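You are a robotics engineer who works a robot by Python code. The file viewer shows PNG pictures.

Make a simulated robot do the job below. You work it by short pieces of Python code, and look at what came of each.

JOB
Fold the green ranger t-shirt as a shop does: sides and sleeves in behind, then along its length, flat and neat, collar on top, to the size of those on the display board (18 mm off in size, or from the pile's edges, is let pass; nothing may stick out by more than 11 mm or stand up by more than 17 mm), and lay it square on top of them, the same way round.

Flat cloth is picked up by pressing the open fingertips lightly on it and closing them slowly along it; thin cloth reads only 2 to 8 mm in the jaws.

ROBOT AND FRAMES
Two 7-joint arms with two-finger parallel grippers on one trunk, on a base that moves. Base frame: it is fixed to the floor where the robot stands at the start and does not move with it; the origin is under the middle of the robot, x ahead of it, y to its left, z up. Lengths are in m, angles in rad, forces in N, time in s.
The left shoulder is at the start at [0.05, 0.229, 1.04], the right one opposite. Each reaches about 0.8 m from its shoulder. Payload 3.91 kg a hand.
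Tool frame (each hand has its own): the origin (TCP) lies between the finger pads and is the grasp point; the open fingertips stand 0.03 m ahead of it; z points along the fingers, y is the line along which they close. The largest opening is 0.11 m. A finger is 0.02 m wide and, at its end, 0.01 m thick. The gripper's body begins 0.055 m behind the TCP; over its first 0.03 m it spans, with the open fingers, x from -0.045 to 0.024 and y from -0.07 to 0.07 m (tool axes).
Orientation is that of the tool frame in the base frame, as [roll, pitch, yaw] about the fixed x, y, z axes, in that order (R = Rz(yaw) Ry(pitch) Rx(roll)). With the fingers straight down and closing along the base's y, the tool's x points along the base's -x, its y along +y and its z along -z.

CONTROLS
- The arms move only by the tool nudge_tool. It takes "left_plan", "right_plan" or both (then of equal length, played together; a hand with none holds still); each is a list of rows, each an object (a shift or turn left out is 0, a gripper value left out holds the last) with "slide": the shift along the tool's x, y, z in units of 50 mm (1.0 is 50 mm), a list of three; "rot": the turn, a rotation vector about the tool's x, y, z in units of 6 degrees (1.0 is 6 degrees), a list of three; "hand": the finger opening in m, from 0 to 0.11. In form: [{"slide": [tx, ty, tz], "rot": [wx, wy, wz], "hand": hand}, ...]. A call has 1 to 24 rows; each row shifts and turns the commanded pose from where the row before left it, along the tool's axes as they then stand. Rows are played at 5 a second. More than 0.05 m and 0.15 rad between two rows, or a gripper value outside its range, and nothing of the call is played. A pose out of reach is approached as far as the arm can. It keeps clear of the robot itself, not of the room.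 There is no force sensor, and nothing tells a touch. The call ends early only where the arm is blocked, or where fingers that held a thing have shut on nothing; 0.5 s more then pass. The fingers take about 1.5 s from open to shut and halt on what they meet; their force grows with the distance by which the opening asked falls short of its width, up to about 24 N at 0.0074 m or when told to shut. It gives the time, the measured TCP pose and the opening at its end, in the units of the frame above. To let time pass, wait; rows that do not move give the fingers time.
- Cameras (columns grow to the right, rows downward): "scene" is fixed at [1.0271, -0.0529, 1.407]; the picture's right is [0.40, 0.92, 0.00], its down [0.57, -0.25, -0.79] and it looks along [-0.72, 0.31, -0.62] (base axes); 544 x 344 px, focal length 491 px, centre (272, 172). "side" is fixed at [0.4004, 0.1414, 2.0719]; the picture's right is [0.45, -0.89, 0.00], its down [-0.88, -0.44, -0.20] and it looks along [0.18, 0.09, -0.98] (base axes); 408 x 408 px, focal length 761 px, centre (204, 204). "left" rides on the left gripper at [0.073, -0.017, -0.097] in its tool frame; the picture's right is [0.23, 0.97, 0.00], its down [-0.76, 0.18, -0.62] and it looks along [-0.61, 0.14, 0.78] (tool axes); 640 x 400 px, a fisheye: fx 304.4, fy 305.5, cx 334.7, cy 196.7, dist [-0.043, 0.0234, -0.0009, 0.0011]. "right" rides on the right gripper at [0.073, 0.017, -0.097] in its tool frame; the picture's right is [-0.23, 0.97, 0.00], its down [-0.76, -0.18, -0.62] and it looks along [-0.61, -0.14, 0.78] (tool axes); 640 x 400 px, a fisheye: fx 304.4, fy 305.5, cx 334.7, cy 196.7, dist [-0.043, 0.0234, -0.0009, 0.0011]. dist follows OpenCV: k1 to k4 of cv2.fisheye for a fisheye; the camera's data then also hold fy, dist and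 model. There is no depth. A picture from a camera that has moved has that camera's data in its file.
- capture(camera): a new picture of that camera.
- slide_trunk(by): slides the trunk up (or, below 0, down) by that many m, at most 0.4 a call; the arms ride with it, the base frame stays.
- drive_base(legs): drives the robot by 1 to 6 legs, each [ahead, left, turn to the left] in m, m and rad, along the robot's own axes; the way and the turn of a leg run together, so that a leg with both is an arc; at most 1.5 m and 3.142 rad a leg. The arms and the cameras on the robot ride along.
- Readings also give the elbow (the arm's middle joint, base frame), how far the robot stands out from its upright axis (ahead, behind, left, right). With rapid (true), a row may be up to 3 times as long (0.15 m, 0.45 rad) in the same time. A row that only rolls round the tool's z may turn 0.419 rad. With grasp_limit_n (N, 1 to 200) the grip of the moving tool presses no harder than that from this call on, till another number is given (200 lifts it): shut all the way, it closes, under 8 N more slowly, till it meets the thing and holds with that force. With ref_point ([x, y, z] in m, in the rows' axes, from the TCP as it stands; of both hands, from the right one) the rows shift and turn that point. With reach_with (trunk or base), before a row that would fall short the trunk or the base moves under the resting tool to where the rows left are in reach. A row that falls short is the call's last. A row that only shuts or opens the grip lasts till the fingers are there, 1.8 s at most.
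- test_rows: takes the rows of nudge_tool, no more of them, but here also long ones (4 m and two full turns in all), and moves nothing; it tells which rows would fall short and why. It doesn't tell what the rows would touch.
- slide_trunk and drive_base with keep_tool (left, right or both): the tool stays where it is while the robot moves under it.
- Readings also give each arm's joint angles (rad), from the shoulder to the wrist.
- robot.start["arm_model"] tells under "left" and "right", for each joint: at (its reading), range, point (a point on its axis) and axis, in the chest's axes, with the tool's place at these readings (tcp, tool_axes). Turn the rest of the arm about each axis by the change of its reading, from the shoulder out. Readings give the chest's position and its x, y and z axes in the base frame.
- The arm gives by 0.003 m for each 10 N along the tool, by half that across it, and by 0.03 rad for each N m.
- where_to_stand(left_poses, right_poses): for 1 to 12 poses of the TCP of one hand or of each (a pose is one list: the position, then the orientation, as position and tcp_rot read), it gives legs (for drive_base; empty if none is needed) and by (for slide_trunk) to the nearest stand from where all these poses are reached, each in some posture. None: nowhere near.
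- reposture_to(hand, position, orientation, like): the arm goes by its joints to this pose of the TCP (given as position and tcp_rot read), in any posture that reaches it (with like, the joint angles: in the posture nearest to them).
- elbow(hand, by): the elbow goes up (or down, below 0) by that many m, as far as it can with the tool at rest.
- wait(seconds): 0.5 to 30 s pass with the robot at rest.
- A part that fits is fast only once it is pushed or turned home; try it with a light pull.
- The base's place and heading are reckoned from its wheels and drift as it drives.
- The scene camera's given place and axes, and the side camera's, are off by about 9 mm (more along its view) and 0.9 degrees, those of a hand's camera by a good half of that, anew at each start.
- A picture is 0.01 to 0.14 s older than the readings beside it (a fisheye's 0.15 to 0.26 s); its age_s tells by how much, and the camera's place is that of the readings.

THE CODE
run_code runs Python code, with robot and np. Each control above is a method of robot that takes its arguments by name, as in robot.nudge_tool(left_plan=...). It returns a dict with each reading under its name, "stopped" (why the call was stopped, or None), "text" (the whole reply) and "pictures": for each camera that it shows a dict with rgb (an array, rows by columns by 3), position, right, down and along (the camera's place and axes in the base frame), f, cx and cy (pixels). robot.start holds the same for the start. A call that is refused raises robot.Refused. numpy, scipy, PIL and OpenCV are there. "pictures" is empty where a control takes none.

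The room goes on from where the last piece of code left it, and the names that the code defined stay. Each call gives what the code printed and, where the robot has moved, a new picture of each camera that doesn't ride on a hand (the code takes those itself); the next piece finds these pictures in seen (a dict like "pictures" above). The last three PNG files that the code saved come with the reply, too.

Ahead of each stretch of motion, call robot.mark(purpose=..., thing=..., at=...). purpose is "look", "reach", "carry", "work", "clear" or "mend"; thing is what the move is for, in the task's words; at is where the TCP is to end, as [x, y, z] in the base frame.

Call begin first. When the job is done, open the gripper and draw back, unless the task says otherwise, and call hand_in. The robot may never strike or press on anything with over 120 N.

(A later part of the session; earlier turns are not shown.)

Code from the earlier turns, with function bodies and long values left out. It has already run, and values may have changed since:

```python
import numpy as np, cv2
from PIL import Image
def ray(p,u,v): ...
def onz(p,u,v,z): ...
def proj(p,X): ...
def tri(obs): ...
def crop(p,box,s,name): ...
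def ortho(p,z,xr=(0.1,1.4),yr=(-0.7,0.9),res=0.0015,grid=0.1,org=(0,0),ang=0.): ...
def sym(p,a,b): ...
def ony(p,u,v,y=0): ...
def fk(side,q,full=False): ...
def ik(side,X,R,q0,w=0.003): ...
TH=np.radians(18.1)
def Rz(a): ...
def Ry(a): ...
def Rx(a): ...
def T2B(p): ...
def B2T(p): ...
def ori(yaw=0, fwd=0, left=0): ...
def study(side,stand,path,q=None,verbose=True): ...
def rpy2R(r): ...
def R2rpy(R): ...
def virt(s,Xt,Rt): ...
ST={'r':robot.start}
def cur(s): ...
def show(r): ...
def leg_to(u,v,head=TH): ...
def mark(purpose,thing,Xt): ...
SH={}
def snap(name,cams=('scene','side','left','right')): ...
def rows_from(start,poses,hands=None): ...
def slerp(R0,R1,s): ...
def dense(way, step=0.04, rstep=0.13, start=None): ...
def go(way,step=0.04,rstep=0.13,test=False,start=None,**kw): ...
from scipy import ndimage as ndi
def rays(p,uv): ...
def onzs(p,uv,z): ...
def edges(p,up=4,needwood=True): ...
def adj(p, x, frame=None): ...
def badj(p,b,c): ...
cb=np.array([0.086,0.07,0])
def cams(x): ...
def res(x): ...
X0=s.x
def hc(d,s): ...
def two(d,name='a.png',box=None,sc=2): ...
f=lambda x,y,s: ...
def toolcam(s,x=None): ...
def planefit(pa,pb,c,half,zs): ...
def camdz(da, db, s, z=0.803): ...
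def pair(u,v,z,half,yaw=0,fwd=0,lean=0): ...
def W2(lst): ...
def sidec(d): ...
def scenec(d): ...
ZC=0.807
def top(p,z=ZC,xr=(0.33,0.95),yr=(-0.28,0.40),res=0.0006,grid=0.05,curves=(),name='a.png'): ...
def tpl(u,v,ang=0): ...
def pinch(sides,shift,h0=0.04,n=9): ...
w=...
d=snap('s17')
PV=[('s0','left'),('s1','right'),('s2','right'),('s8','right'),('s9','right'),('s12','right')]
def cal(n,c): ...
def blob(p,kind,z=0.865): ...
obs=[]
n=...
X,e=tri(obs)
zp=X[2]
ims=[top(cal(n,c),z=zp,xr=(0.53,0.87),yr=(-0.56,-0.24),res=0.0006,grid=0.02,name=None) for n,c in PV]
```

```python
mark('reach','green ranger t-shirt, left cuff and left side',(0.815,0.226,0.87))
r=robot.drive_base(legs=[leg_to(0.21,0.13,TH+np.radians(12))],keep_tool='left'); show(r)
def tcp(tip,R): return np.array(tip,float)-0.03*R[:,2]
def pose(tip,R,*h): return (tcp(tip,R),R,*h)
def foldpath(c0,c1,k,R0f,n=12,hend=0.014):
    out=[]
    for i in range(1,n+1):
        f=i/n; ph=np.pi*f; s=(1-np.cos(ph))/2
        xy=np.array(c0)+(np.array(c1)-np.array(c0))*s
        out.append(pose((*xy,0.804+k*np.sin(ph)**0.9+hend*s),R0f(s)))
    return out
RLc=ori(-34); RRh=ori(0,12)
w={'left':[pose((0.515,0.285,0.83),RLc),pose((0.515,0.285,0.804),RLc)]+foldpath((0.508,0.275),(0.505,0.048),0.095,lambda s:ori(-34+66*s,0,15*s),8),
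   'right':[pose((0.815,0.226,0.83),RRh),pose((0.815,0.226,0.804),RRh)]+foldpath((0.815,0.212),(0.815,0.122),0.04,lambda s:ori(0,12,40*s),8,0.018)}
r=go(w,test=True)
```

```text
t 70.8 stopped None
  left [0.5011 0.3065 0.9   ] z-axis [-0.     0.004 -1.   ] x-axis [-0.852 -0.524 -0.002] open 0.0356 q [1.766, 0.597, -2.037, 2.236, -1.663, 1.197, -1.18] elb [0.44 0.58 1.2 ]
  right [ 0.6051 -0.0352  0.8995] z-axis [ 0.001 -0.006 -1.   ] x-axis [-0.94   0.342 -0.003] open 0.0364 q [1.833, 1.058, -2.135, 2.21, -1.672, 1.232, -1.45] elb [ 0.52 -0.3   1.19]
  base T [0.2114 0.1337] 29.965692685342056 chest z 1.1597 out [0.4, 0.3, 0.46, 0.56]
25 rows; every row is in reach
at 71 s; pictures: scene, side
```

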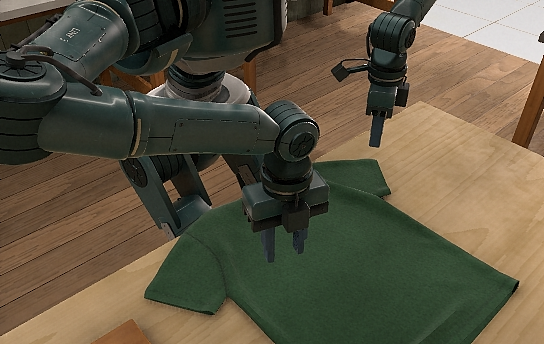

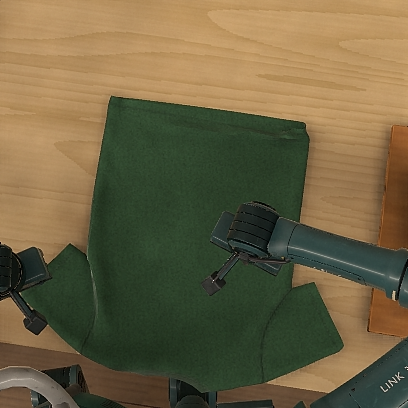

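```python
w={'left':[pose((0.512,0.287,0.855),ori(-25),0.034),pose((0.513,0.287,0.830),RLc,0.034)],'right':[pose((0.79,0.20,0.86),ori(-3,11),0.034),pose((0.818,0.226,0.830),RRh,0.034)]}
r=go(w,step=[0.04,0.016],rstep=0.13)
d=snap('s18'); two(d,'a.png',box=(100,0,560,280),sc=2)
def tipmarks(s):
    X,R=cur(s); o=ST['r'][s+'_opening']; out=[]
    for sg in(-1,1):
        out.append(np.array([(X+R@[x,sg*y,0.03])[:2] for x,y in[(-.01,o/2),(.01,o/2),(.01,o/2+.01),(-.01,o/2+.01)]]))
    return out
def local(d,s,z=ZC,half=0.09,res=0.0003):
    c=cur(s)[0]; return top(hc(d,s),z=z,xr=(c[0]-half,c[0]+half),yr=(c[1]-half,c[1]+half),res=res,grid=0.02,curves=tipmarks(s),name=None)[:int(2*half/res)-1,:int(2*half/res)-1]
Image.fromarray(np.hstack([local(d,'left'),local(d,'right')])).save('b.png')
```

```text
t 73.6 stopped None
  left [0.5129 0.2873 0.8593] z-axis [-0.005  0.001 -1.   ] x-axis [-0.831  0.557  0.005] open 0.0356 q [1.696, 0.482, -2.1, 2.129, -1.726, 1.117, -2.286] elb [0.46 0.55 1.18]
  right [0.8119 0.227  0.859 ] z-axis [ 0.209  0.001 -0.978] x-axis [-0.978  0.003 -0.209] open 0.0335 q [1.515, 0.031, -1.936, 0.874, -1.571, 1.152, -2.037] elb [ 0.61 -0.01  1.13]
  base T [0.2115 0.1339] 29.965692685342056 chest z 1.1592 out [0.64, 0.3, 0.42, 0.3]
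  err left [-0.1  0.3 -0.7] mm [0.0015 0.005  0.0029]
  err right [ 0.1  1.  -0.3] mm [ 0.0016 -0.0016 -0.003 ]
at 74 s; pictures: scene, side, a.png, b.png
```

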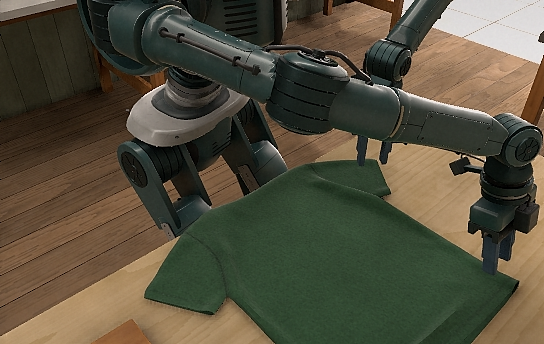

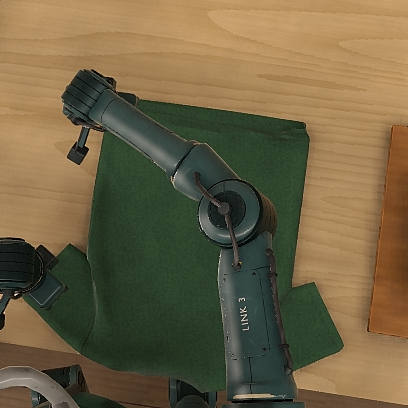

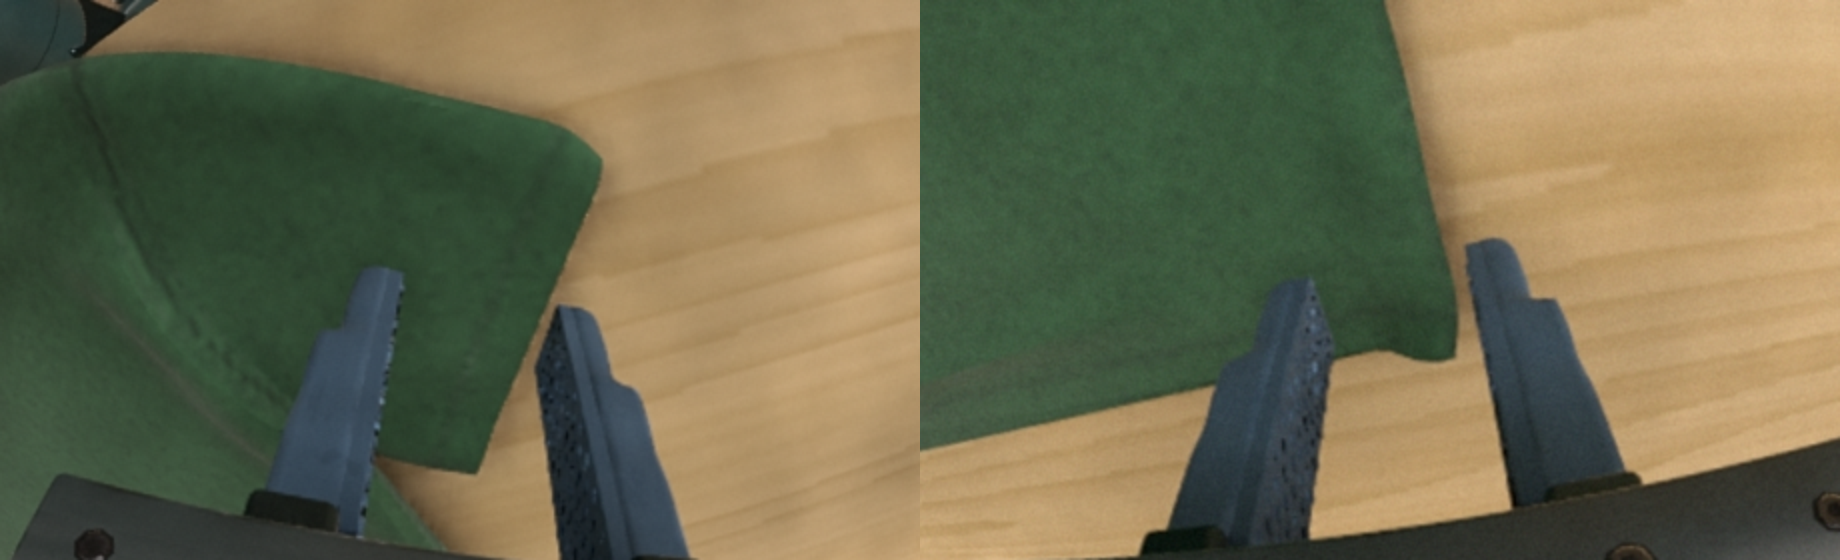

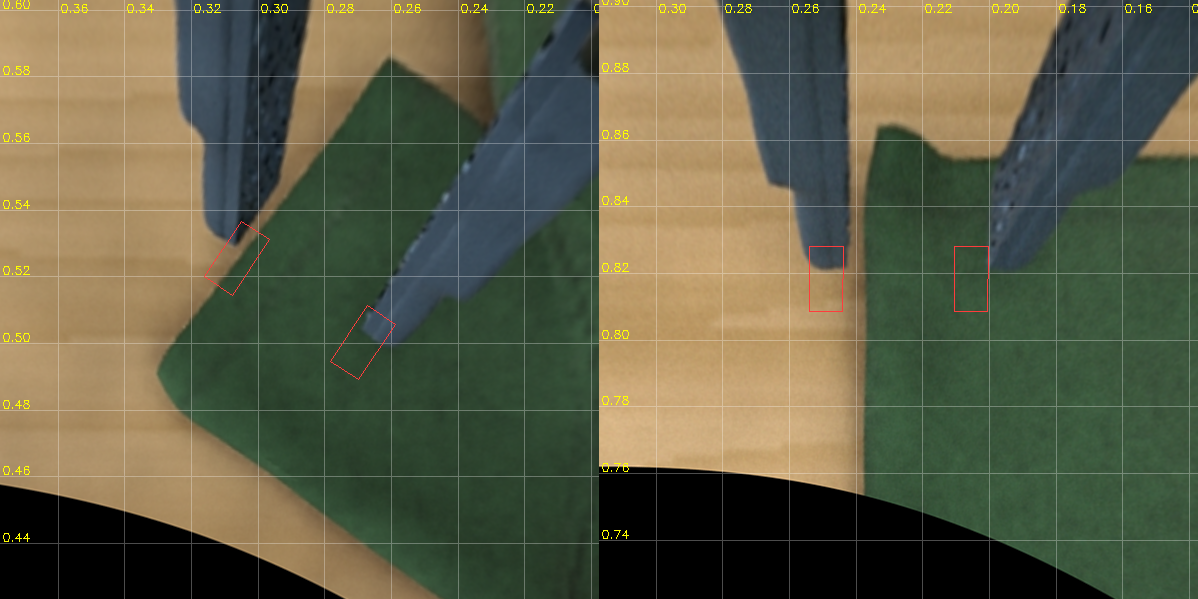

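```python
w={'left':[pose((0.514,0.2975,0.815),ori(-36)),pose((0.514,0.2975,0.8015),ori(-36))],'right':[pose((0.826,0.222,0.815),RRh),pose((0.826,0.222,0.8035),RRh)]}
r=go(w,step=[0.011,0.005])
d=snap('s19'); two(d,'a.png',box=(170,20,490,300),sc=2.5)
```

```text
t 75.3 stopped None
  left [0.5138 0.2972 0.8334] z-axis [ 0.005 -0.008 -1.   ] x-axis [-0.809  0.588 -0.009] open 0.0324 q [1.646, 0.501, -2.145, 2.103, -1.806, 1.07, -2.334] elb [0.46 0.56 1.17]
  right [0.8192 0.2214 0.8361] z-axis [ 0.211  0.002 -0.977] x-axis [-0.977 -0.004 -0.211] open 0.0335 q [1.461, 0.01, -1.941, 0.792, -1.578, 1.117, -2.094] elb [ 0.6  -0.    1.12]
  base T [0.2114 0.1338] 29.965692685342056 chest z 1.1592 out [0.65, 0.3, 0.43, 0.3]
  err left [-0.2 -0.3  1.9] mm [-0.0082 -0.0052 -0.0002]
  err right [-0.5 -0.6  3.3] mm [ 0.0016 -0.0036  0.004 ]
at 75 s; pictures: scene, side, a.png
```

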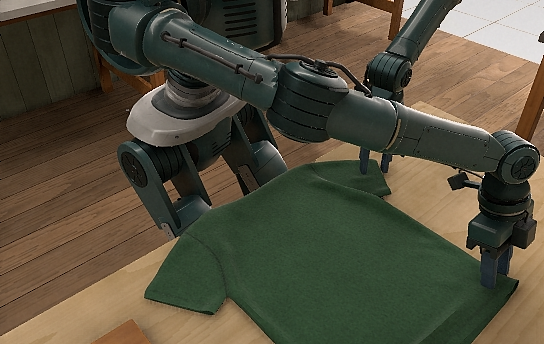

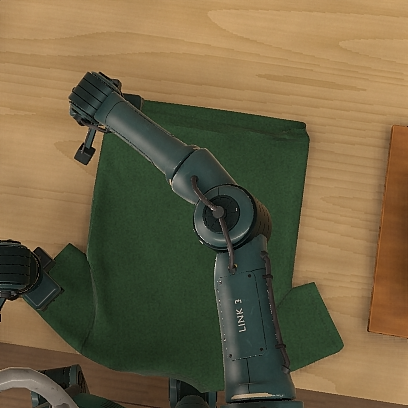

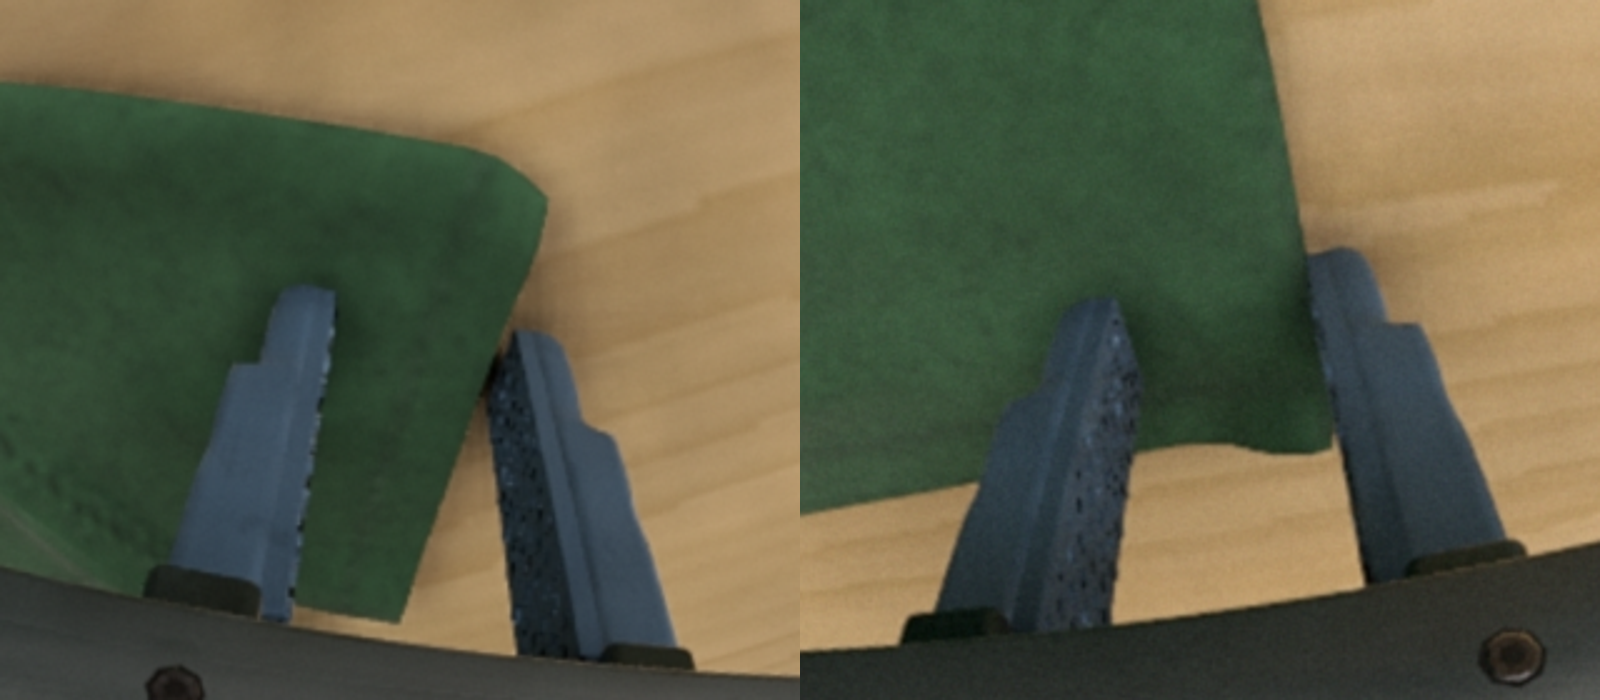

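```python
mark('work','green ranger t-shirt, fold the left side in',(0.82,0.208,0.835))
r=pinch(['left','right'],{'left':(-0.004,-0.006,0),'right':(0,-0.014,0)},h0=0.033,n=8)
d=snap('s20'); two(d,'a.png',box=(170,20,490,300),sc=2.5)
```

```text
t 77.4 stopped None
  left [0.51   0.292  0.8337] z-axis [ 0.005 -0.004 -1.   ] x-axis [-0.806  0.592 -0.007] open 0.0043 q [1.642, 0.485, -2.14, 2.114, -1.815, 1.079, -2.309] elb [0.46 0.55 1.17]
  right [0.8198 0.2088 0.8361] z-axis [ 0.211 -0.001 -0.977] x-axis [-0.977 -0.004 -0.211] open 0.004 q [1.473, 0.058, -1.948, 0.852, -1.587, 1.11, -2.079] elb [ 0.61 -0.02  1.12]
  base T [0.2115 0.1339] 29.965692685342056 chest z 1.1592 out [0.64, 0.3, 0.43, 0.3]
at 78 s; pictures: scene, side, a.png
```

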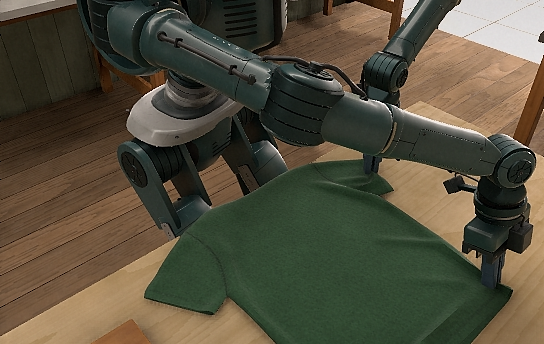

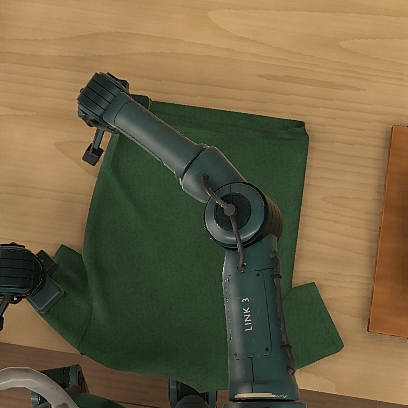

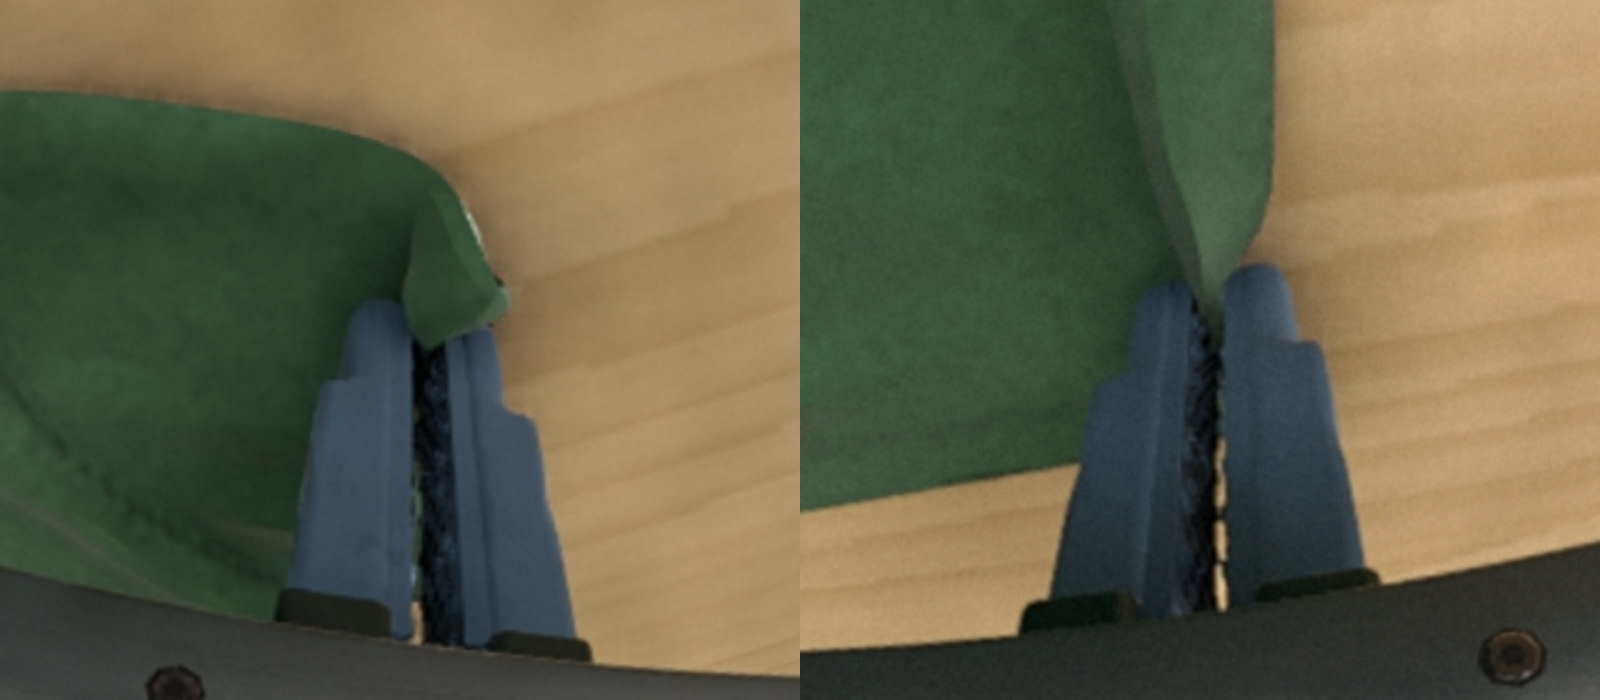

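```python
w={'left':foldpath((0.510,0.292),(0.497,0.036),0.098,lambda s:ori(-36+68*s,0,15*s),18,0.016),
   'right':foldpath((0.826,0.209),(0.826,0.121),0.040,lambda s:ori(0,12,40*s),18,0.018)}
r=go(w,step=0.045,rstep=0.14)
d=snap('s21'); two(d,'a.png',sc=1.4); _=top(sidec(d),curves=[tpl(0.847,0.063,0),np.array([[0.35,0.163],[0.87,0.163],[0.87,-0.037],[0.35,-0.037]])],xr=(0.3,0.92),name='b.png')
```

```text
t 81.5 stopped None
  left [0.497  0.0296 0.8566] z-axis [-0.003  0.26  -0.966] x-axis [-0.851 -0.508 -0.134] open 0.0043 q [1.152, -0.407, -1.662, 1.384, -1.95, 1.84, -0.986] elb [0.49 0.28 1.05]
  right [0.8196 0.1012 0.8424] z-axis [ 0.206  0.625 -0.753] x-axis [-0.979  0.134 -0.156] open 0.0036 q [1.274, 0.709, -1.66, 1.307, -1.251, 0.62, -2.522] elb [ 0.58 -0.21  1.08]
  base T [0.2115 0.1339] 29.965692685342056 chest z 1.16 out [0.61, 0.3, 0.3, 0.48]
  err left [-0.   1.3  7.6] mm [ 0.0008  0.0047 -0.0049]
  err right [-0.2 -1.  -2.1] mm [-0.0049  0.0037 -0.0014]
at 82 s; pictures: scene, side, a.png, b.png
```

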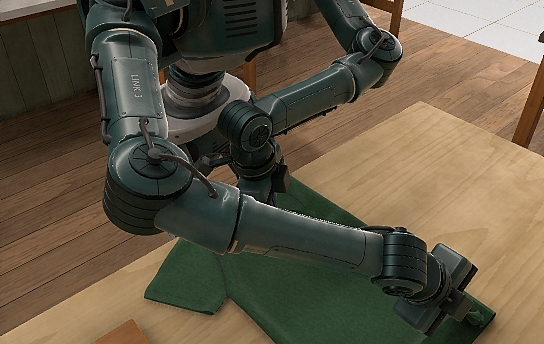

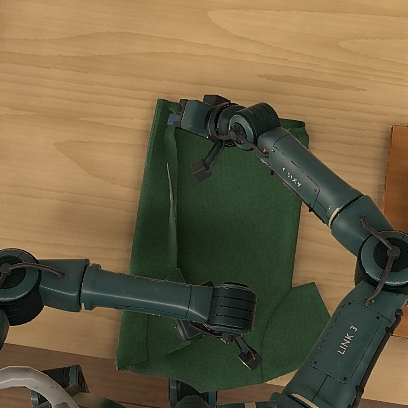

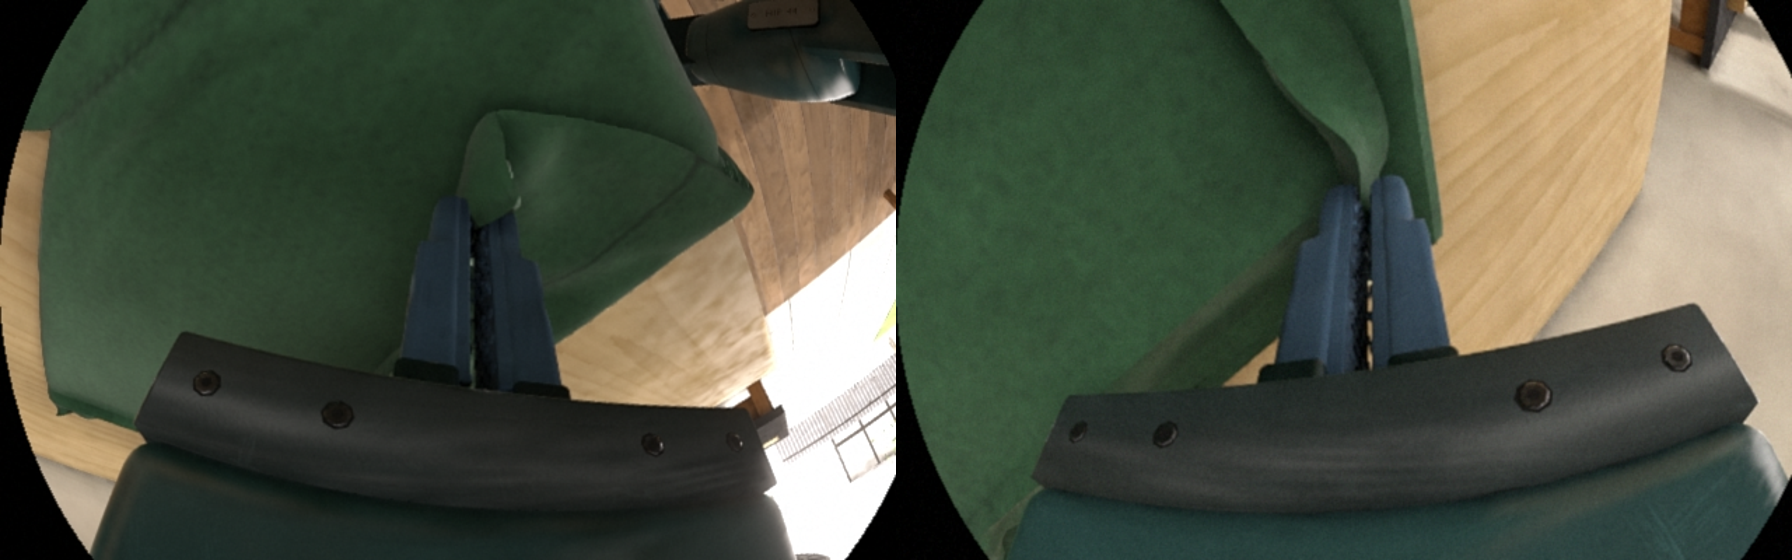

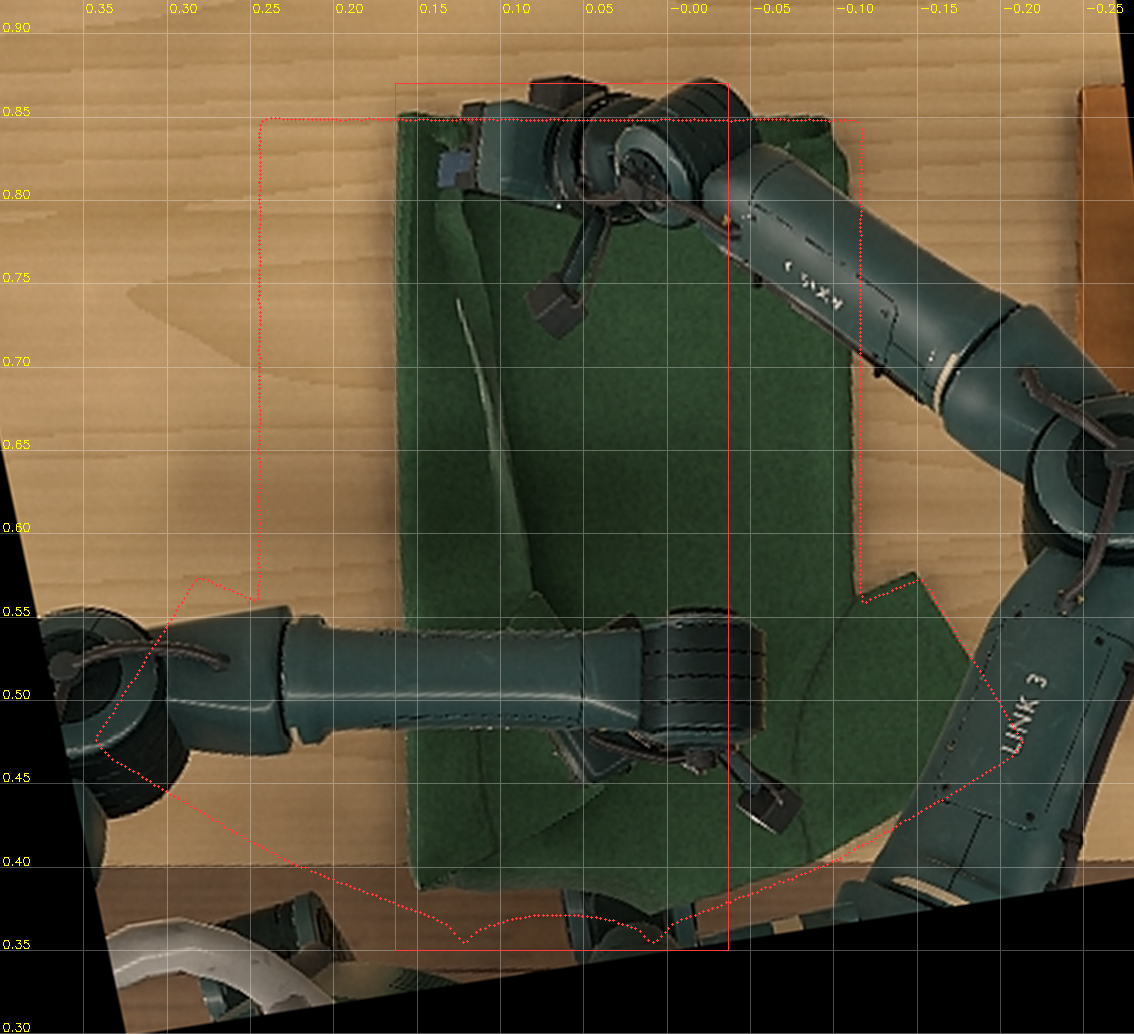

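```python
RLe=ori(32,0,15); RRe=ori(0,12,40); yR=RRe[:,1]*np.sign(RRe[2,1]); zR=RRe[:,2]
tR=np.array([0.826,0.121,0.822]); tL=np.array([0.497,0.046,0.822])
w={'left':[pose(tL,RLe)],'right':[pose(tR,RRe)]}
for i,hh in enumerate([0.012,0.022,0.034,0.034]):
    f=min(1,(i+1)/3)
    w['left'].append(pose(tL+[0,-0.003*f,0.003*f],RLe,hh)); w['right'].append(pose(tR+yR*0.009*f+[0,-0.006*f,0],RRe,hh))
t2=tR+yR*0.009+[0,-0.006,0]
w['left']+=[pose(tL+[0,-0.012,0.025],RLe),pose(tL+[0,0.0,0.065],ori(28,0,5))]
w['right']+=[pose(t2+[0,-0.025,0.008],RRe),pose(t2+[-0.01,-0.06,0.05],ori(0,12,30))]
mark('clear','green ranger t-shirt, left side',w['right'][-1][0])
r=go(w,step=[0.005,0.01,0.01,0.01,0.01,0.01,0.02])
d=snap('s22'); two(d,'a.png',sc=1.4); _=top(sidec(d),curves=[tpl(0.847,0.063,0),np.array([[0.35,0.163],[0.87,0.163],[0.87,-0.037],[0.35,-0.037]])],xr=(0.3,0.92),name='b.png')
```

```text
t 84.1 stopped None
  left [0.4963 0.0287 0.8685] z-axis [ 0.002  0.264 -0.964] x-axis [-0.847 -0.513 -0.143] open 0.0338 q [1.164, -0.414, -1.639, 1.398, -1.944, 1.869, -0.97] elb [0.49 0.28 1.05]
  right [0.8198 0.078  0.858 ] z-axis [ 0.207  0.631 -0.747] x-axis [-0.978  0.136 -0.156] open 0.0342 q [1.283, 0.78, -1.632, 1.349, -1.225, 0.654, -2.557] elb [ 0.57 -0.23  1.09]
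  base T [0.2115 0.1339] 29.965692685342056 chest z 1.1598 out [0.61, 0.3, 0.3, 0.5]
  err left [ -0.7 -14.6 -48.4] mm [ 0.1798 -0.0152  0.0712]
  err right [ 10.   30.7 -45.2] mm [ 0.1784  0.0023 -0.0022]
at 84 s; pictures: scene, side, a.png, b.png
```

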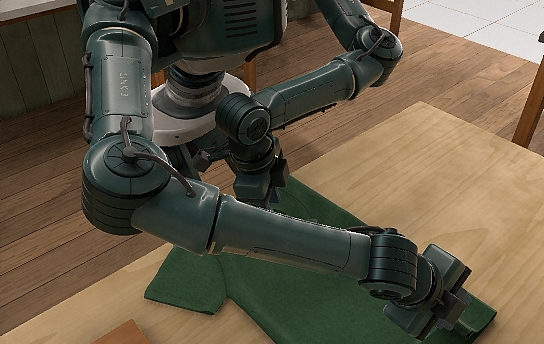

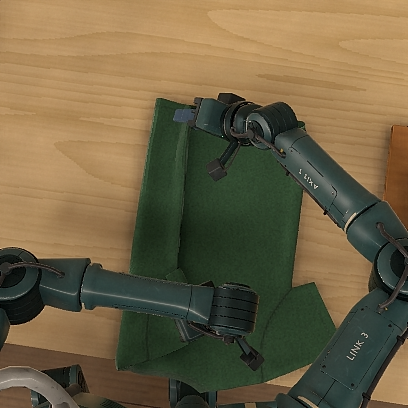

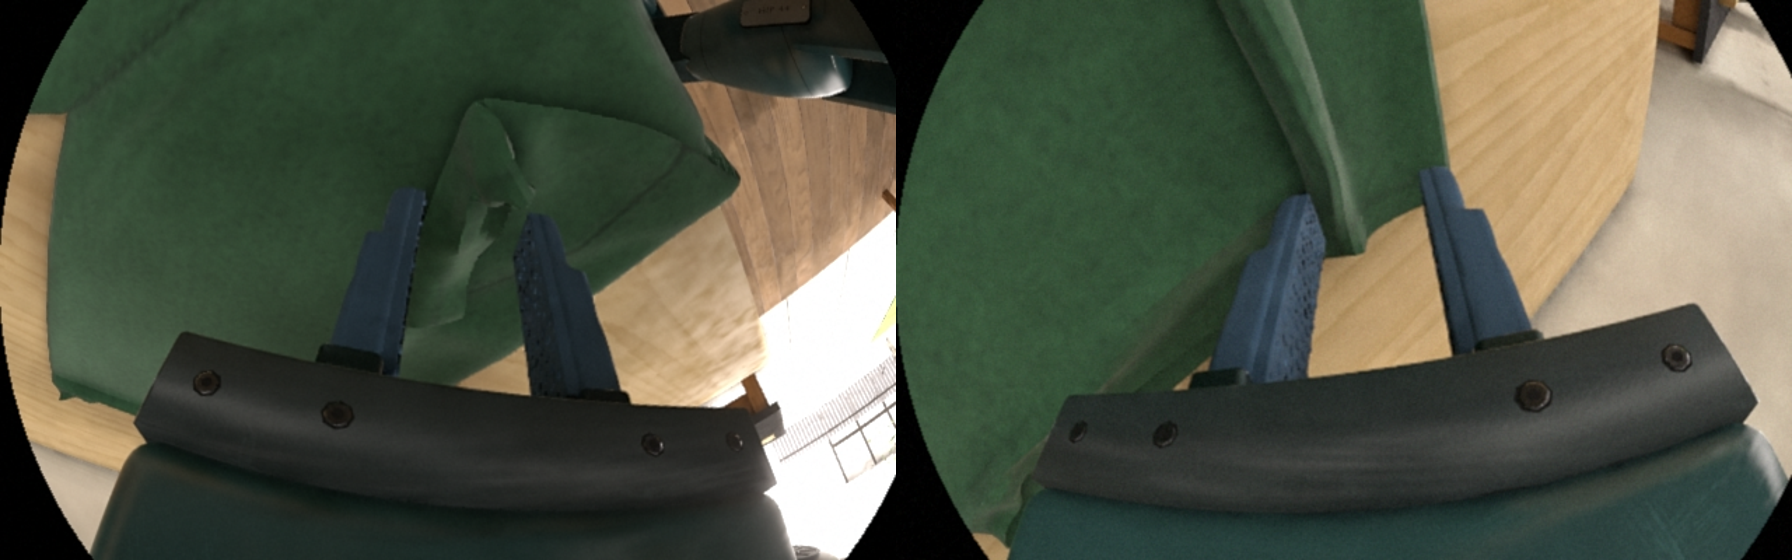

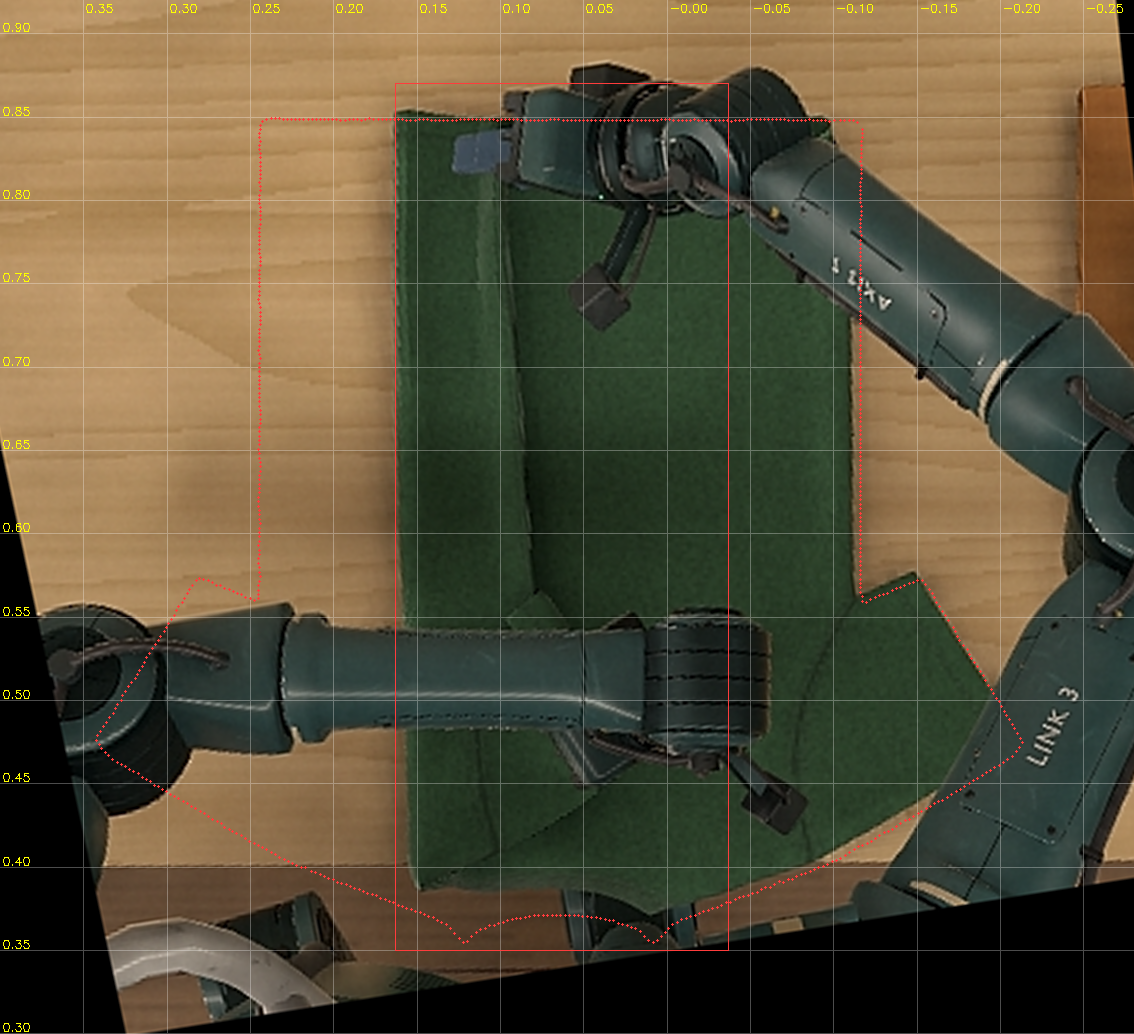

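```python
print(r['text'][:600])
d=SH['s22']; crop(d['left'],(230,30,560,280),4,'a.png')
Image.fromarray(np.hstack([local(d,'left',z=0.815,half=0.11,res=0.00035),local(d,'right',z=0.815,half=0.11,res=0.00035)])).save('b.png')
```

```text
t: 84.1
left_position: [0.4628, 0.1815, 0.8685]
left_tcp_rot: [2.915, 0.143, -2.281]
left_opening: 0.0338
left_joint angles: [1.164, -0.414, -1.639, 1.398, -1.944, 1.869, -0.97]
left_elbow: [0.378, 0.4179, 1.0502]
left hand out of reach, approached as far as the arm can: row 10 (row 10: joint 2 at its end (1 is at the shoulder); short by 0.008 m and 0.0 rad)
right_position: [0.755, 0.3288, 0.858]
right_tcp_rot: [2.429, 0.157, -2.964]
right_opening: 0.0342
right_joint angles: [1.283, 0.78, -1.632, 1.349, -1.225, 0.654, -2.557]
right_elbow: [0.613, -0.046, 1.092]
left joints allow a turn about t
at 84 s; pictures: a.png, b.png
```

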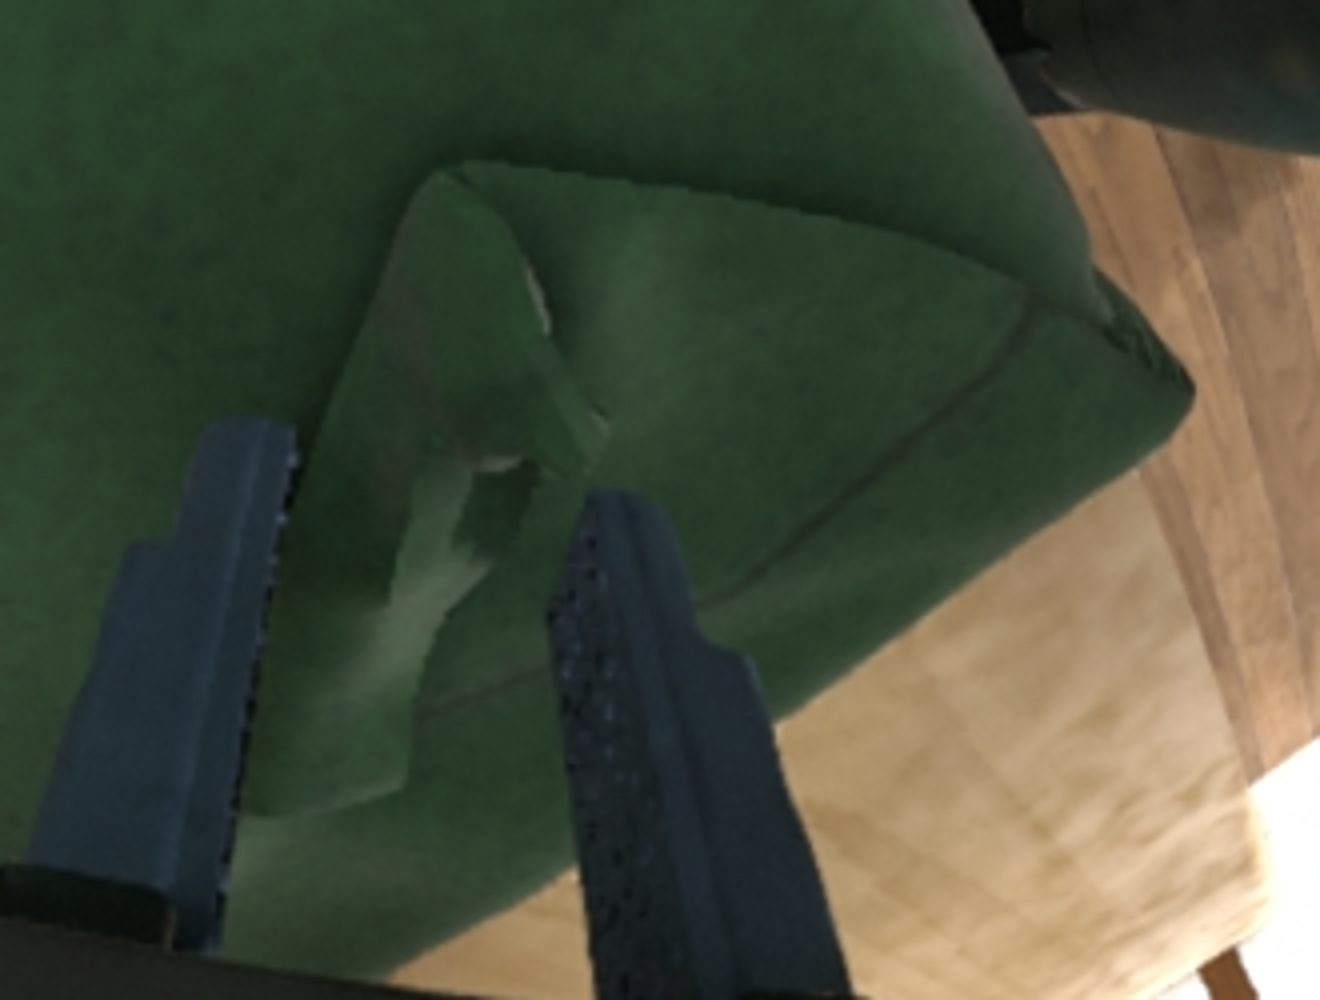

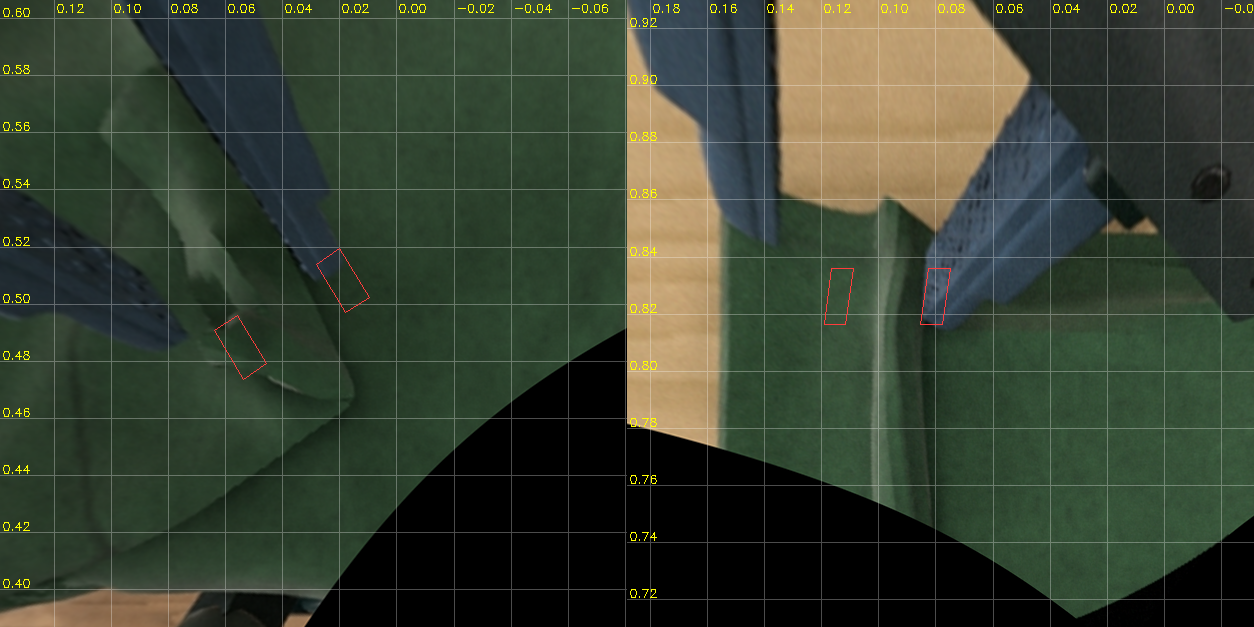

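```python
Rl=ori(32,0,0); Rr=ori(0,10,0)
w={'left':[pose((0.503,0.072,0.838),ori(32,0,4)),pose((0.503,0.072,0.8105),Rl),pose((0.550,-0.003,0.8095),ori(32,0,-4)),pose((0.555,-0.006,0.84),ori(30,0,-6)),pose((0.56,0.01,0.87),ori(25,0,-10))],
   'right':[pose((0.822,0.108,0.84),Rr),pose((0.822,0.108,0.8135),Rr),pose((0.822,0.045,0.812),Rr),pose((0.822,0.04,0.84),Rr),pose((0.80,-0.02,0.87),Rr)]}
r=go(w,test=True)
if 'every row' in r['text']:
    mark('mend','green ranger t-shirt, smooth the left cuff and side',w['left'][2][0])
    r=go(w,step=[0.02,0.01,0.009,0.015,0.03],rstep=0.14)
    d=snap('s23'); two(d,'a.png',sc=1.4); _=top(sidec(d),curves=[tpl(0.847,0.063,0),np.array([[0.35,0.163],[0.87,0.163],[0.87,-0.037],[0.35,-0.037]])],xr=(0.3,0.92),name='b.png')
```

```text
13 rows; every row is in reach
t 90.0 stopped None
  left [0.5596 0.0155 0.8996] z-axis [ 0.    -0.173 -0.985] x-axis [-0.906 -0.416  0.073] open 0.0338 q [1.22, -0.209, -1.489, 1.484, -1.909, 1.518, -1.253] elb [0.51 0.34 1.06]
  right [ 0.7956 -0.0199  0.9003] z-axis [ 0.168  0.001 -0.986] x-axis [-0.986 -0.002 -0.168] open 0.0342 q [1.702, 0.785, -1.993, 1.539, -1.611, 1.147, -2.164] elb [ 0.58 -0.24  1.18]
  base T [0.2115 0.1339] 29.965692685342056 chest z 1.1596 out [0.58, 0.3, 0.3, 0.51]
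  err left [-0.4  0.3  0.1] mm [ 0.001  -0.      0.0001]
  err right [0.8 0.1 0.8] mm [0.0004 0.0055 0.0018]
at 90 s; pictures: scene, side, a.png, b.png
```

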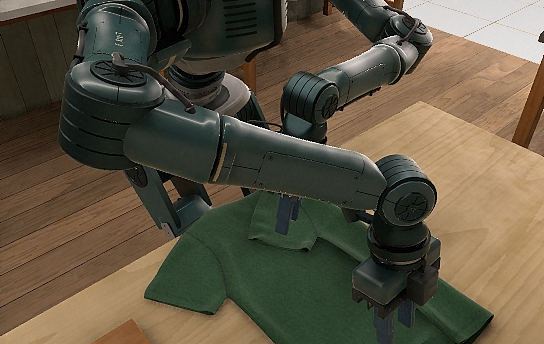

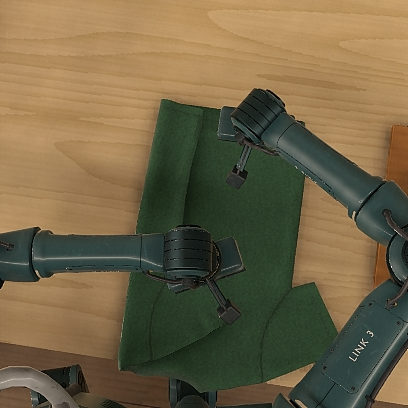

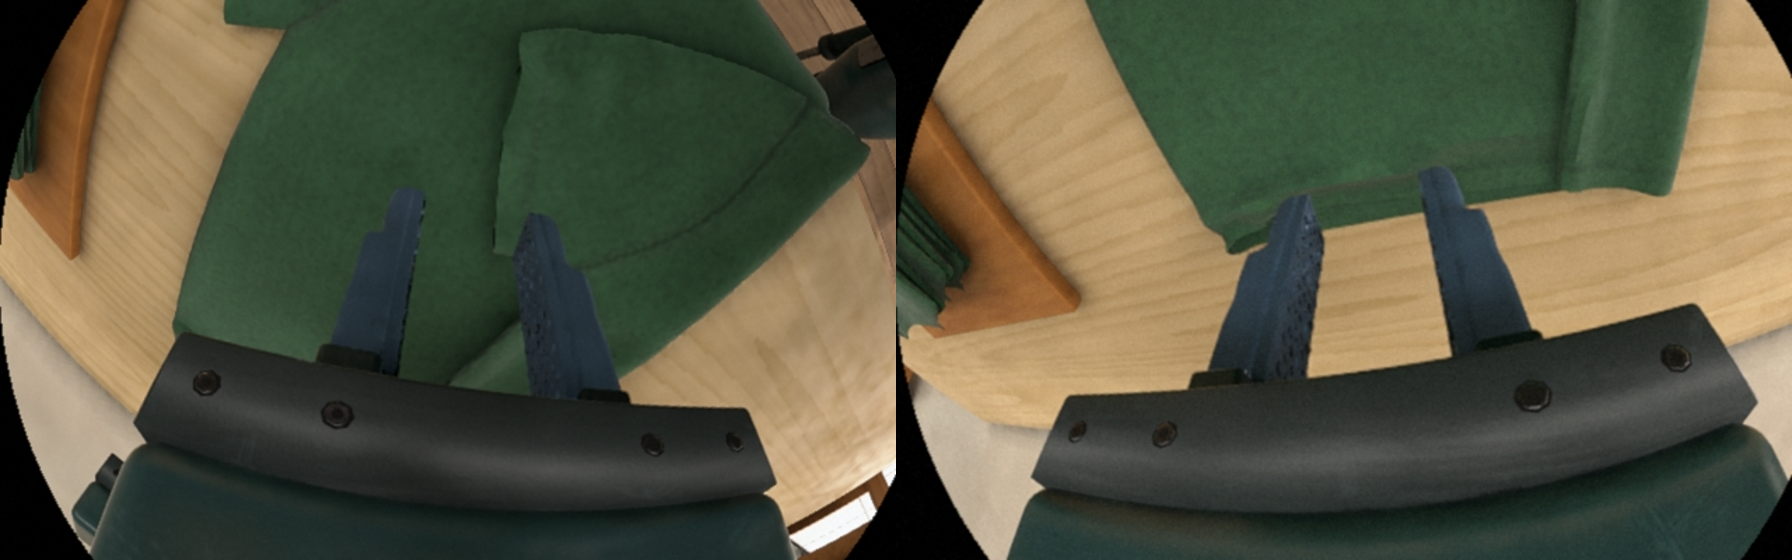

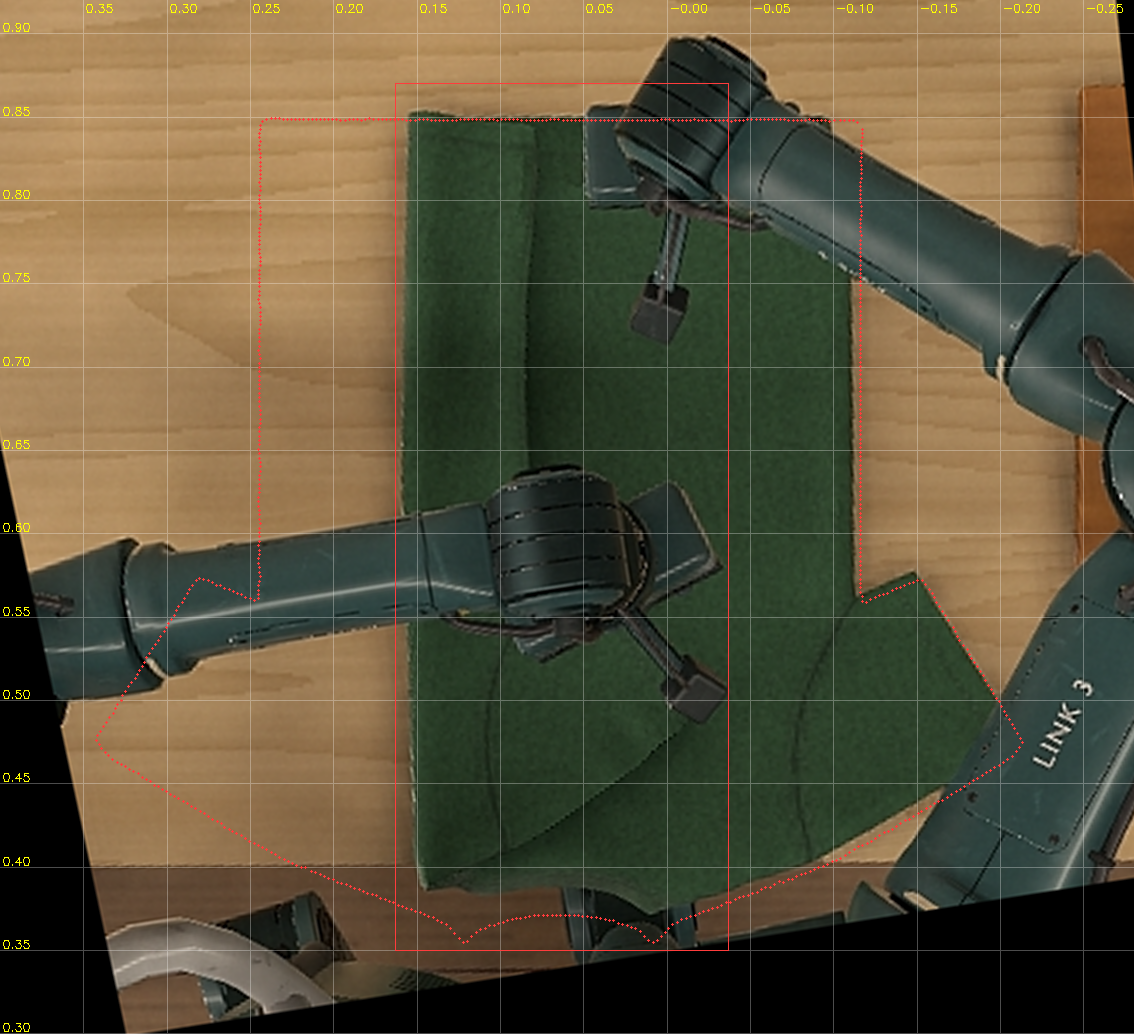

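```python
mark('reach','green ranger t-shirt, right cuff and right side',(0.51,-0.165,0.86))
w={'left':[((0.62,0.09,0.905),ori(12,5,-5)),((0.68,0.12,0.905),ori(0,10))],'right':[((0.70,-0.14,0.915),ori(15,5)),((0.56,-0.175,0.915),ori(28))]}
r=go(w,test=True)
assert 'every row' in r['text']
r=go(w,step=0.04)
r=robot.drive_base(legs=[leg_to(0.21,-0.005,TH-np.radians(12))],keep_tool='both'); show(r)
d=snap('s24'); _=top(sidec(d),curves=[tpl(0.847,0.063,0)],xr=(0.3,0.92),name='b.png'); two(d,'a.png',sc=1.4)
```

```text
8 rows; every row is in reach
t 92.0 stopped None
  left [0.6797 0.1192 0.905 ] z-axis [ 0.179 -0.002 -0.984] x-axis [-0.984  0.001 -0.179] open 0.0338 q [1.388, -0.061, -1.566, 1.337, -1.918, 1.477, -1.939] elb [0.52 0.39 1.1 ]
  right [ 0.5601 -0.1748  0.9156] z-axis [ 0.002 -0.001 -1.   ] x-axis [-0.881 -0.474 -0.001] open 0.0342 q [1.862, 1.702, -2.059, 2.34, -1.742, 1.452, -2.77] elb [ 0.35 -0.39  1.14]
  base T [0.2114 0.1338] 29.965692685342056 chest z 1.1596 out [0.5, 0.3, 0.3, 0.6]
  err left [-0.3 -0.8  0. ] mm [-0.0016 -0.0055 -0.0016]
  err right [0.1 0.2 0.6] mm [-0.0009 -0.0016  0.005 ]
t 96.1 stopped None
  left [0.6788 0.1215 0.9048] z-axis [ 0.172 -0.005 -0.985] x-axis [-0.985 -0.006 -0.172] open 0.0338 q [1.335, 0.948, -1.518, 2.021, -1.922, 1.452, -1.845] elb [0.54 0.4  1.11]
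  right [ 0.5621 -0.1742  0.9147] z-axis [ 0.003  0.002 -1.   ] x-axis [-0.88  -0.476 -0.004] open 0.0342 q [1.723, 0.546, -1.925, 2.016, -1.573, 1.265, -2.393] elb [ 0.45 -0.44  1.2 ]
  base T [ 0.2103 -0.006 ] 6.41712730546522 chest z 1.1601 out [0.47, 0.3, 0.53, 0.44]
at 96 s; pictures: scene, side, b.png, a.png
```

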